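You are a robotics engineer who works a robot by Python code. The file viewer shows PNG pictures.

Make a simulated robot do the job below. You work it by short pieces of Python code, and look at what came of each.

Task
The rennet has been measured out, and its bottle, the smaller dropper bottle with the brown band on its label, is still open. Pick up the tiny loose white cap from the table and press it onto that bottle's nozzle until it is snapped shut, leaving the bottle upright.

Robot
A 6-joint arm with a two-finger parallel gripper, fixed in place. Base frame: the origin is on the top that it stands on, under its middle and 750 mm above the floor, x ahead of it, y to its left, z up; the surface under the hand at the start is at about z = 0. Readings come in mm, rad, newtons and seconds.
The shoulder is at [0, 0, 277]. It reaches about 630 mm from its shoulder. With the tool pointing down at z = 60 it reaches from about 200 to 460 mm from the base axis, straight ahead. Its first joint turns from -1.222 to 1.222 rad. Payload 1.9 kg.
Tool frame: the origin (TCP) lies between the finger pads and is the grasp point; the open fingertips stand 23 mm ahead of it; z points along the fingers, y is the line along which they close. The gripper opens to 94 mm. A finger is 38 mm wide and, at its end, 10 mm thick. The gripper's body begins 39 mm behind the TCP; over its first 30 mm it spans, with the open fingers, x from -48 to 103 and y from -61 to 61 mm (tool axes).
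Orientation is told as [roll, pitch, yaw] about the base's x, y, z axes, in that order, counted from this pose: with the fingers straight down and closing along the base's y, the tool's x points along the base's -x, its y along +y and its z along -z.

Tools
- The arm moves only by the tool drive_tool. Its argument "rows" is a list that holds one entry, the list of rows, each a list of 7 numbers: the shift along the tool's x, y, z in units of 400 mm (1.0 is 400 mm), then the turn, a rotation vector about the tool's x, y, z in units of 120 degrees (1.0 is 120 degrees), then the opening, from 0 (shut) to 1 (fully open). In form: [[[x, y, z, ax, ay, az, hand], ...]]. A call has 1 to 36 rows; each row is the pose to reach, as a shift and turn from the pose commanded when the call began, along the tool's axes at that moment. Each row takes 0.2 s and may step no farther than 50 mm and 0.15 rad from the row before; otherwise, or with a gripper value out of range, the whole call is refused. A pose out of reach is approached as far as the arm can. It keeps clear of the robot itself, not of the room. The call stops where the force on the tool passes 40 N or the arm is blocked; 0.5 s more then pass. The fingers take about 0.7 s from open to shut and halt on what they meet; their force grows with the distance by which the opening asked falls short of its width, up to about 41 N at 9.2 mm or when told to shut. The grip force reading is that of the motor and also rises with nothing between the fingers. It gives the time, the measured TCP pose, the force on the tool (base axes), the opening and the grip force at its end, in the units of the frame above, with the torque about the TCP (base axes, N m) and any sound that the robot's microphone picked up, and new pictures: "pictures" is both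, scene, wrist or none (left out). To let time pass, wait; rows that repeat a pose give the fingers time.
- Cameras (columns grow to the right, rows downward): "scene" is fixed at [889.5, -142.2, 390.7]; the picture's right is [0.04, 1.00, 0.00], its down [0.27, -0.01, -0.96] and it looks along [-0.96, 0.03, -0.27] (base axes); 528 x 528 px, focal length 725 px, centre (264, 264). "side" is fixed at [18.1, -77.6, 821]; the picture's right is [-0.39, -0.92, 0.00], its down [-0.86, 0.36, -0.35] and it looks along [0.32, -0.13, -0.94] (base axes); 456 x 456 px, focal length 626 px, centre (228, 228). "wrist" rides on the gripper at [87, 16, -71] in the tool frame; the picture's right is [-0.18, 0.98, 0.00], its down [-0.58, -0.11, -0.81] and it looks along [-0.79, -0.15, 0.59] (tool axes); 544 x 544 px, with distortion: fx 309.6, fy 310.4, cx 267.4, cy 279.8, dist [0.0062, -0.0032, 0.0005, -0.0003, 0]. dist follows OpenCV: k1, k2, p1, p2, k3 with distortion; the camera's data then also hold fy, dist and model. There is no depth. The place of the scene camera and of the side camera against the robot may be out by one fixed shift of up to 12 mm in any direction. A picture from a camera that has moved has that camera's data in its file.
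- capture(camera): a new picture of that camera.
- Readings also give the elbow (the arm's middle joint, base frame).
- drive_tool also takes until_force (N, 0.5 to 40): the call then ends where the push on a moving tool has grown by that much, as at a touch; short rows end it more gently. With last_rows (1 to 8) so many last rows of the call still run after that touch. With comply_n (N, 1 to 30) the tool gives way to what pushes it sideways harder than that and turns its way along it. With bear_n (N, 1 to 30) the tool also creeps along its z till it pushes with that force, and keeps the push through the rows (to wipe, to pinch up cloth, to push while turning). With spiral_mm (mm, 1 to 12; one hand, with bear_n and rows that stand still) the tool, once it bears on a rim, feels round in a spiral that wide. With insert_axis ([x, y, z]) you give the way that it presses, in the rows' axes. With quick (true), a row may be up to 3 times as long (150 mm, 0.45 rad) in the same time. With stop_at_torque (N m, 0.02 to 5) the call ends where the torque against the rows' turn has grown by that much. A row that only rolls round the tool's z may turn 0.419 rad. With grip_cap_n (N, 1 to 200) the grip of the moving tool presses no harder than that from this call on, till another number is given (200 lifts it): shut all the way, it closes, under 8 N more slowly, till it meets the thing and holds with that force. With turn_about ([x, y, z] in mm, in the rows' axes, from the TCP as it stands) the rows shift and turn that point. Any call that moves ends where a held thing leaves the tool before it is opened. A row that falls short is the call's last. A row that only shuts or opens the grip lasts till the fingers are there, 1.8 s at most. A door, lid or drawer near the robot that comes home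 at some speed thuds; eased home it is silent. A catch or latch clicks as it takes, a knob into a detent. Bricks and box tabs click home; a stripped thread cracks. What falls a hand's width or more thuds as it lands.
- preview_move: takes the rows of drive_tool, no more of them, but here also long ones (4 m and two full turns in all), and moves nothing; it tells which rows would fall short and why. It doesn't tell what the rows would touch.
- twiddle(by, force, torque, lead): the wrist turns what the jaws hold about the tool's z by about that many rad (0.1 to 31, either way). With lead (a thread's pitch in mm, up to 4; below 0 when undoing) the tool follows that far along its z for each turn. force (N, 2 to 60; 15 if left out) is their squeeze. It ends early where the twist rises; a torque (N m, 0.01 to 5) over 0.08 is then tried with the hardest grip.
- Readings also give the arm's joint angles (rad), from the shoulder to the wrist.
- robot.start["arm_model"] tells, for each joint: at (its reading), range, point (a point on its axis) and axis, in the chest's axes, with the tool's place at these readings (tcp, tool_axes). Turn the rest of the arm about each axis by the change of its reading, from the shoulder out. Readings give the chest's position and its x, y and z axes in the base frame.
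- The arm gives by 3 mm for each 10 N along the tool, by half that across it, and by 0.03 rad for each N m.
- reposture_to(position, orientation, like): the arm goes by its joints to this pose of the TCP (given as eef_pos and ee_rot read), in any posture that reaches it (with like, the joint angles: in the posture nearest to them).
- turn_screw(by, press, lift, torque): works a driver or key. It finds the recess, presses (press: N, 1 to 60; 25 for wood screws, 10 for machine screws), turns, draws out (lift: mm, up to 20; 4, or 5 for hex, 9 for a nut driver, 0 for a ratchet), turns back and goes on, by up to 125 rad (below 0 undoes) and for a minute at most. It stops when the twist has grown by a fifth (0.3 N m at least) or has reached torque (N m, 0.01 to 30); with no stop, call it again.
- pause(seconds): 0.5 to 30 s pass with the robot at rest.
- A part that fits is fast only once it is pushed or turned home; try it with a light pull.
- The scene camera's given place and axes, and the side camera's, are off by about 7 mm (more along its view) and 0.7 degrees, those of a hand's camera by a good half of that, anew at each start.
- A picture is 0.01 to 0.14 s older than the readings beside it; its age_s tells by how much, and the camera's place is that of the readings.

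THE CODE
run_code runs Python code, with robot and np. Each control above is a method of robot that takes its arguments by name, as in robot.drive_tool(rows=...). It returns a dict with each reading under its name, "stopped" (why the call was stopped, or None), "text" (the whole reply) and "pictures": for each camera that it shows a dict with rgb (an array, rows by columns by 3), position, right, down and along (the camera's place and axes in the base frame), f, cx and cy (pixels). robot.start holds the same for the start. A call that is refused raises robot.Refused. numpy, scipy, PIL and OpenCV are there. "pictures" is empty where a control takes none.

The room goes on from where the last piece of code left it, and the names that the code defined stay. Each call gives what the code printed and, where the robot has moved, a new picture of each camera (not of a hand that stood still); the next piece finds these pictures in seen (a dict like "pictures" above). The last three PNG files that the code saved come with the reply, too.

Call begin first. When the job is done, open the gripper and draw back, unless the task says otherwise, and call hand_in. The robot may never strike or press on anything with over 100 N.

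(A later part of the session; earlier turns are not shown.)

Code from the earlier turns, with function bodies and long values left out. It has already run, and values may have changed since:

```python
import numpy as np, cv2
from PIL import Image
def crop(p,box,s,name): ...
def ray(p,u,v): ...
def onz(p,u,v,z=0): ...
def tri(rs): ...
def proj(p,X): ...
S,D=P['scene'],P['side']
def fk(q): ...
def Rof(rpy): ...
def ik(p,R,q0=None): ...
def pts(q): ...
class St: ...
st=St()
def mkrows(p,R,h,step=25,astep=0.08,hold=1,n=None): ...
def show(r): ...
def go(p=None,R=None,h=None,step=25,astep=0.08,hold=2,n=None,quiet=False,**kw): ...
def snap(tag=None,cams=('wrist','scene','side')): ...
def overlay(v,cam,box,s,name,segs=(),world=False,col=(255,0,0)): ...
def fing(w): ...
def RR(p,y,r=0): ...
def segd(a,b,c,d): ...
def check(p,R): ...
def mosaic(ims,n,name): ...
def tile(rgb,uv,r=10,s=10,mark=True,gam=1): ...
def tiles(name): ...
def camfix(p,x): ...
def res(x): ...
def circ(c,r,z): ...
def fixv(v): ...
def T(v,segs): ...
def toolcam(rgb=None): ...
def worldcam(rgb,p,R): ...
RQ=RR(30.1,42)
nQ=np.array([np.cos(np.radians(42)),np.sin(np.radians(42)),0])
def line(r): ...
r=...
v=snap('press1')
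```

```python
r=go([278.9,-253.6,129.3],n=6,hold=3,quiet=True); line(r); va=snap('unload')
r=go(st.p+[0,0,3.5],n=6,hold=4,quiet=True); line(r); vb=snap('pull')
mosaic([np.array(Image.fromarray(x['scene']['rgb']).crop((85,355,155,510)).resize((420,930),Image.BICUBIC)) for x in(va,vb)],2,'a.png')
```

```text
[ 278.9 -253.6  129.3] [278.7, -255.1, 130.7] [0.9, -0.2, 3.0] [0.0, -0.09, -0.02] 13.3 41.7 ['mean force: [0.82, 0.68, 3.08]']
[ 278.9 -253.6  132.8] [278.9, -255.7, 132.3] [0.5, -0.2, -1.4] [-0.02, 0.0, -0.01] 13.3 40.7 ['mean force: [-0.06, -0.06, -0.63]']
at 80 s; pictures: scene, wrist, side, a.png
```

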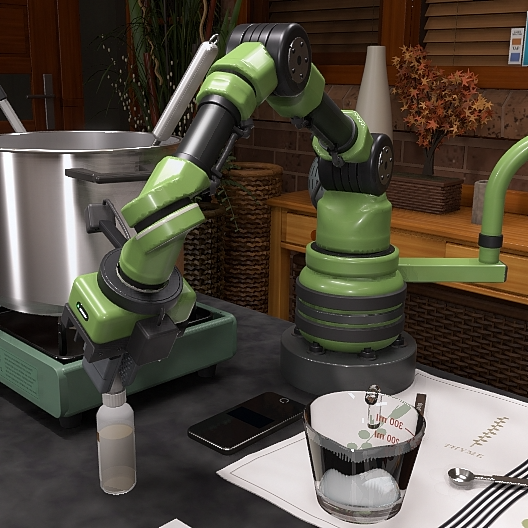

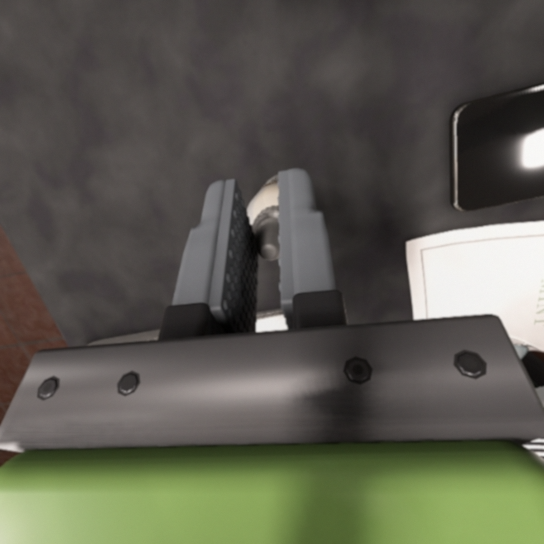

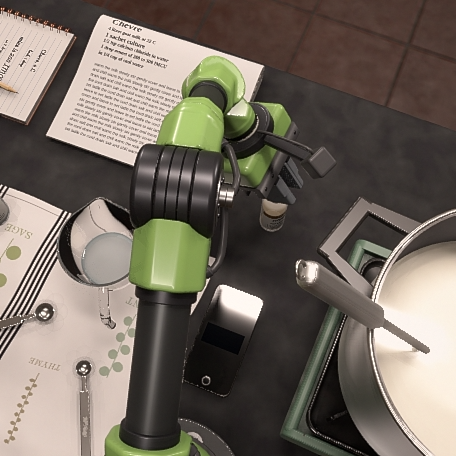

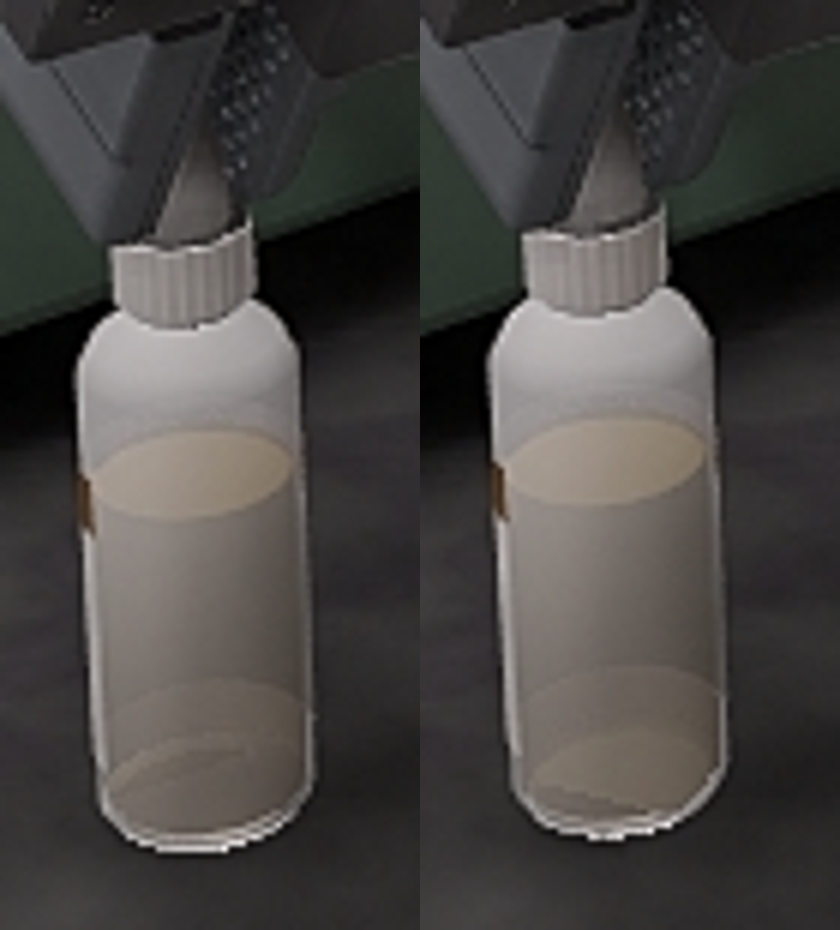

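```python
for k in range(8):
    r=go(st.p+[0,0,-0.7],n=2,hold=3,quiet=True); line(r)
    if r['stopped'] or r['mean force'][2]>0.8: break
r=go(h=20/94,n=1,hold=4,quiet=True); line(r)
r=go(h=45/94,n=1,hold=4,quiet=True); line(r)
v=snap('open')
overlay(v,'scene',(70,340,170,510),6,'b.png')
```

```text
[ 278.9 -253.6  132.1] [279.4, -254.3, 130.9] [0.2, 0.7, -0.4] [-0.02, -0.01, 0.03] 13.3 41.1 ['mean force: [0.06, -0.1, -0.43]']
[ 278.9 -253.6  131.4] [276.3, -255.3, 131.3] [-0.7, 0.3, -0.5] [0.0, -0.03, 0.0] 13.3 40.6 ['mean force: [0.15, 0.4, -0.68]']
[ 278.9 -253.6  130.7] [279.3, -253.8, 131.3] [-1.1, 0.4, 1.1] [0.01, 0.04, 0.01] 13.3 41.2 ['mean force: [-0.21, -0.03, 0.8]']
[ 278.9 -253.6  130. ] [279.4, -253.7, 131.3] [0.2, 0.0, 3.8] [-0.01, 0.02, 0.01] 13.3 41.2 ['mean force: [-0.06, -0.33, 3.24]']
[ 278.9 -253.6  130. ] [278.2, -254.3, 128.8] [0.2, -0.4, 0.7] [-0.01, -0.01, 0.0] 20.4 0.1 ['mean force: [-0.04, 0.12, 0.46]']
[ 278.9 -253.6  130. ] [278.2, -254.3, 128.8] [-0.2, -0.1, 0.7] [0.01, 0.03, 0.01] 45.2 0.1 ['mean force: [0.12, 0.28, 0.19]']
at 88 s; pictures: scene, wrist, side, b.png
```

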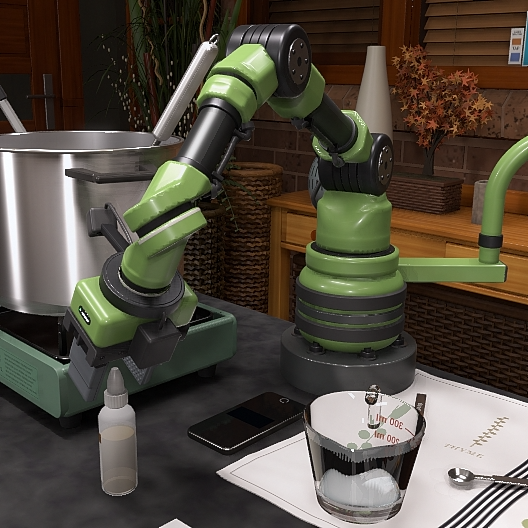

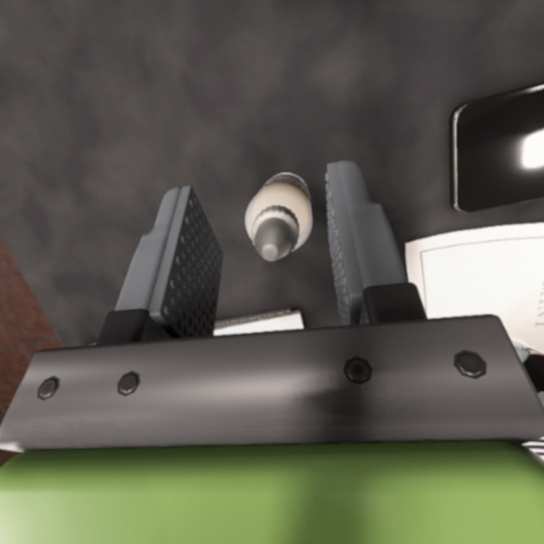

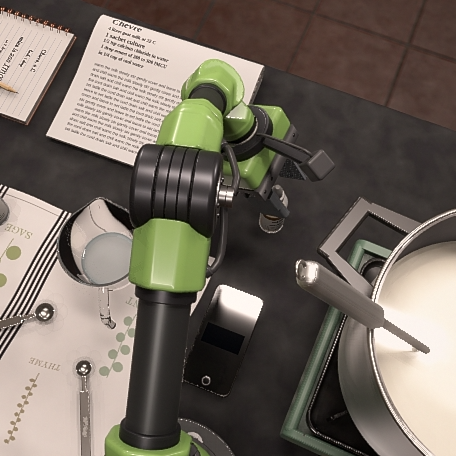

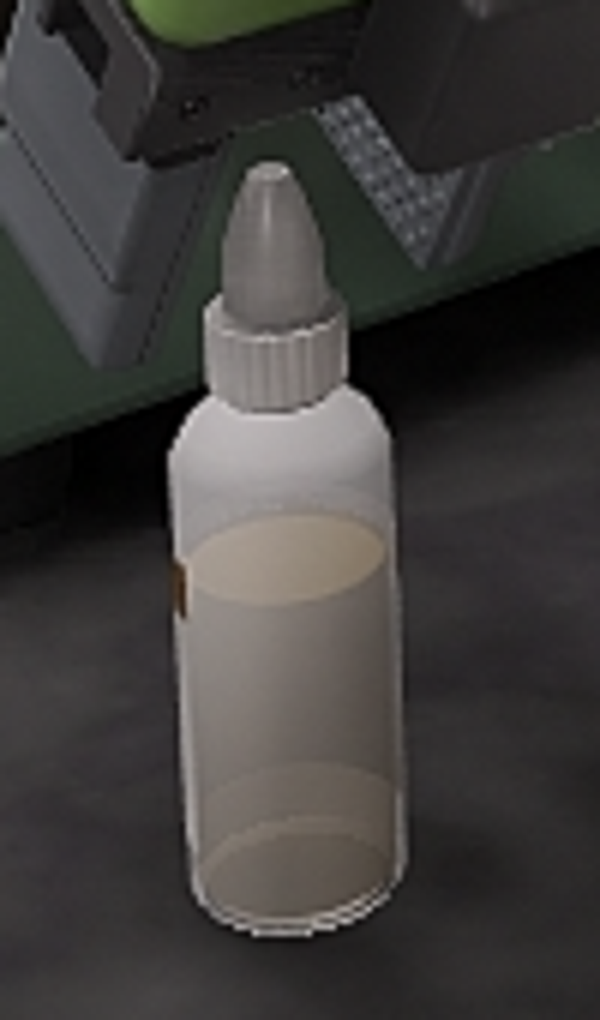

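```python
r=go(st.p-60*RQ[:,2],step=8,quiet=True); line(r)
r=go((310,-110,250),RR(25,48),h=1,step=15)
v=snap('end')
overlay(v,'scene',(70,340,190,510),6,'b.png')
mosaic([S['rgb'],v['scene']['rgb']],2,'a.png')
mosaic([D['rgb'],v['side']['rgb']],2,'c.png')
```

```text
[ 301.3 -233.5  181.9] [300.1, -234.1, 181.2] [0.1, 0.8, 0.4] [-0.02, 0.0, 0.03] 45.2 0.1 ['mean force: [-0.35, 0.02, 0.28]']
{'stopped': None, 'eef_pos': [308.7, -110.7, 249.6], 'ee_rot': [0.003, 0.441, 0.834], 'force': [-0.5, 0.0, 0.4], 'wrist_torque': [0.0, 0.04, -0.03], 'width': 94.1, 'grip_force': 0.0, 'joint angles': [0.161, 0.628, 0.0, 1.424, -0.857, 1.623, -1.351], 'elbow': [167.5, -25.7, 472.7]}
at 92 s; pictures: scene, wrist, side, b.png, a.png, c.png
```

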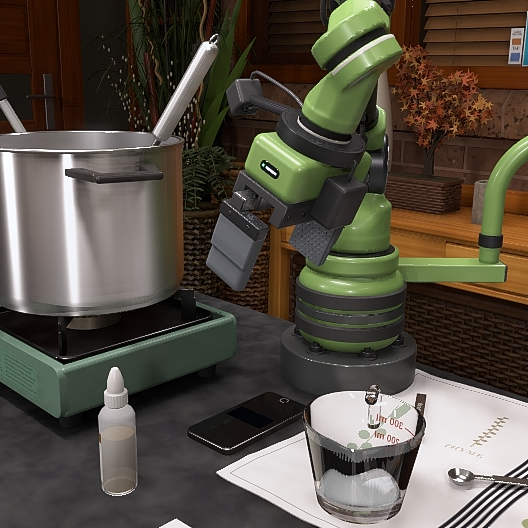

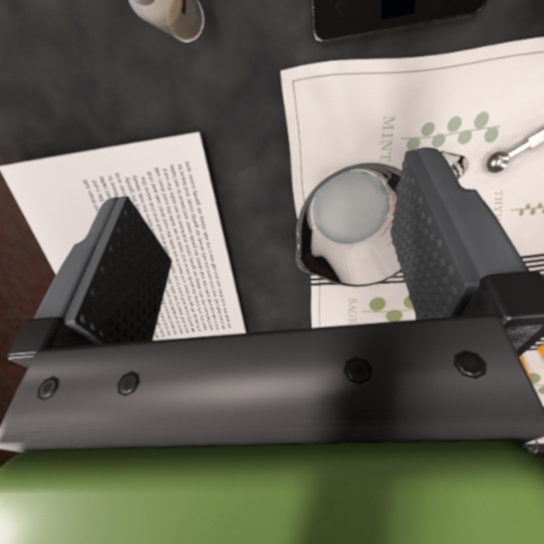

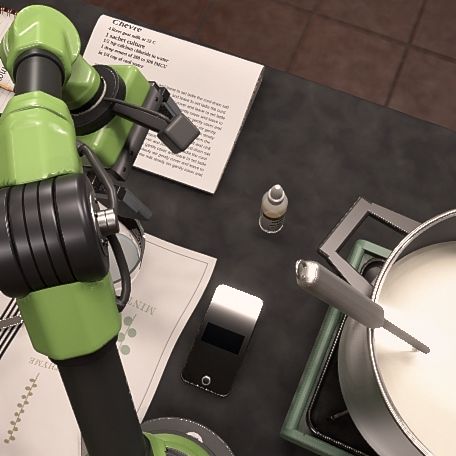

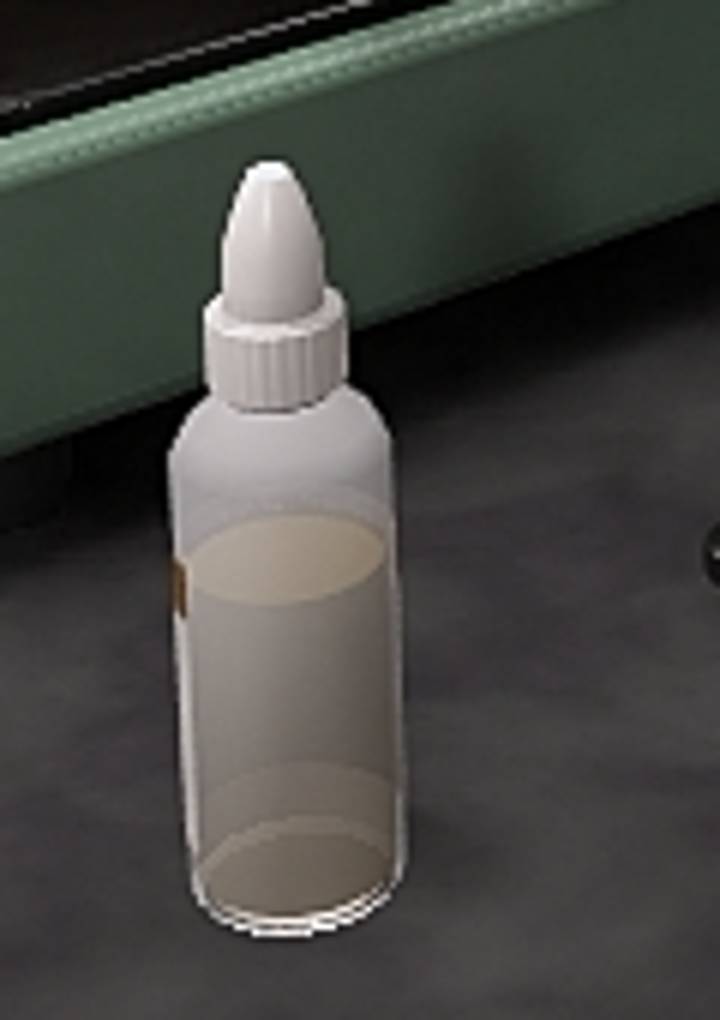

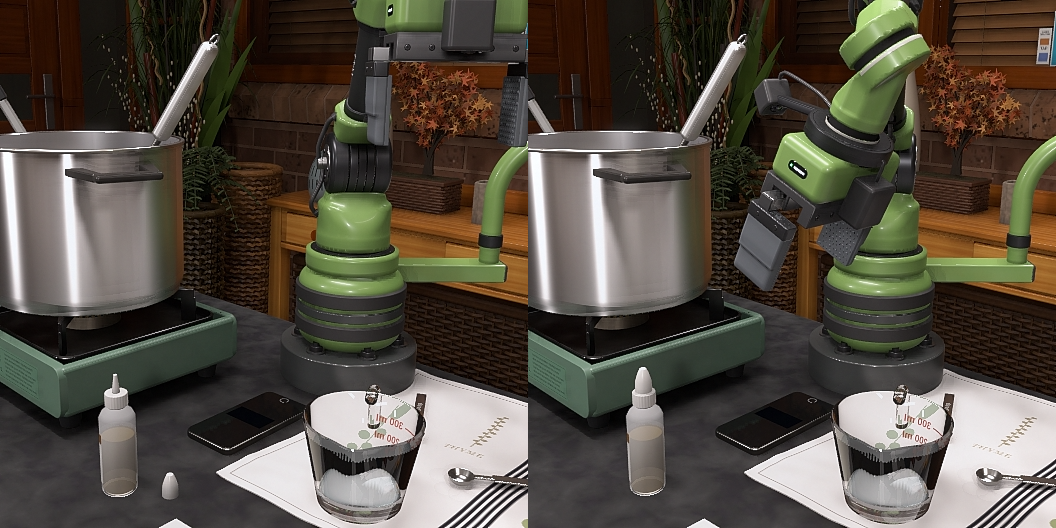

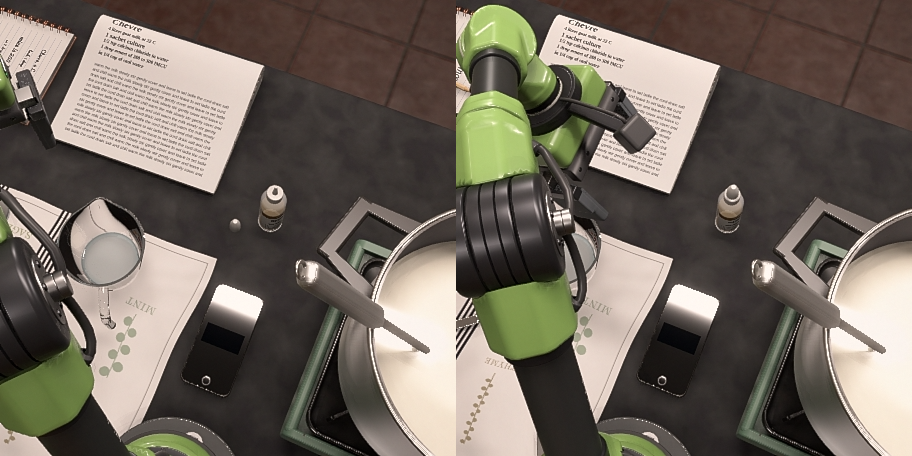

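Request:
hand_in()

```text
Handed in.
```

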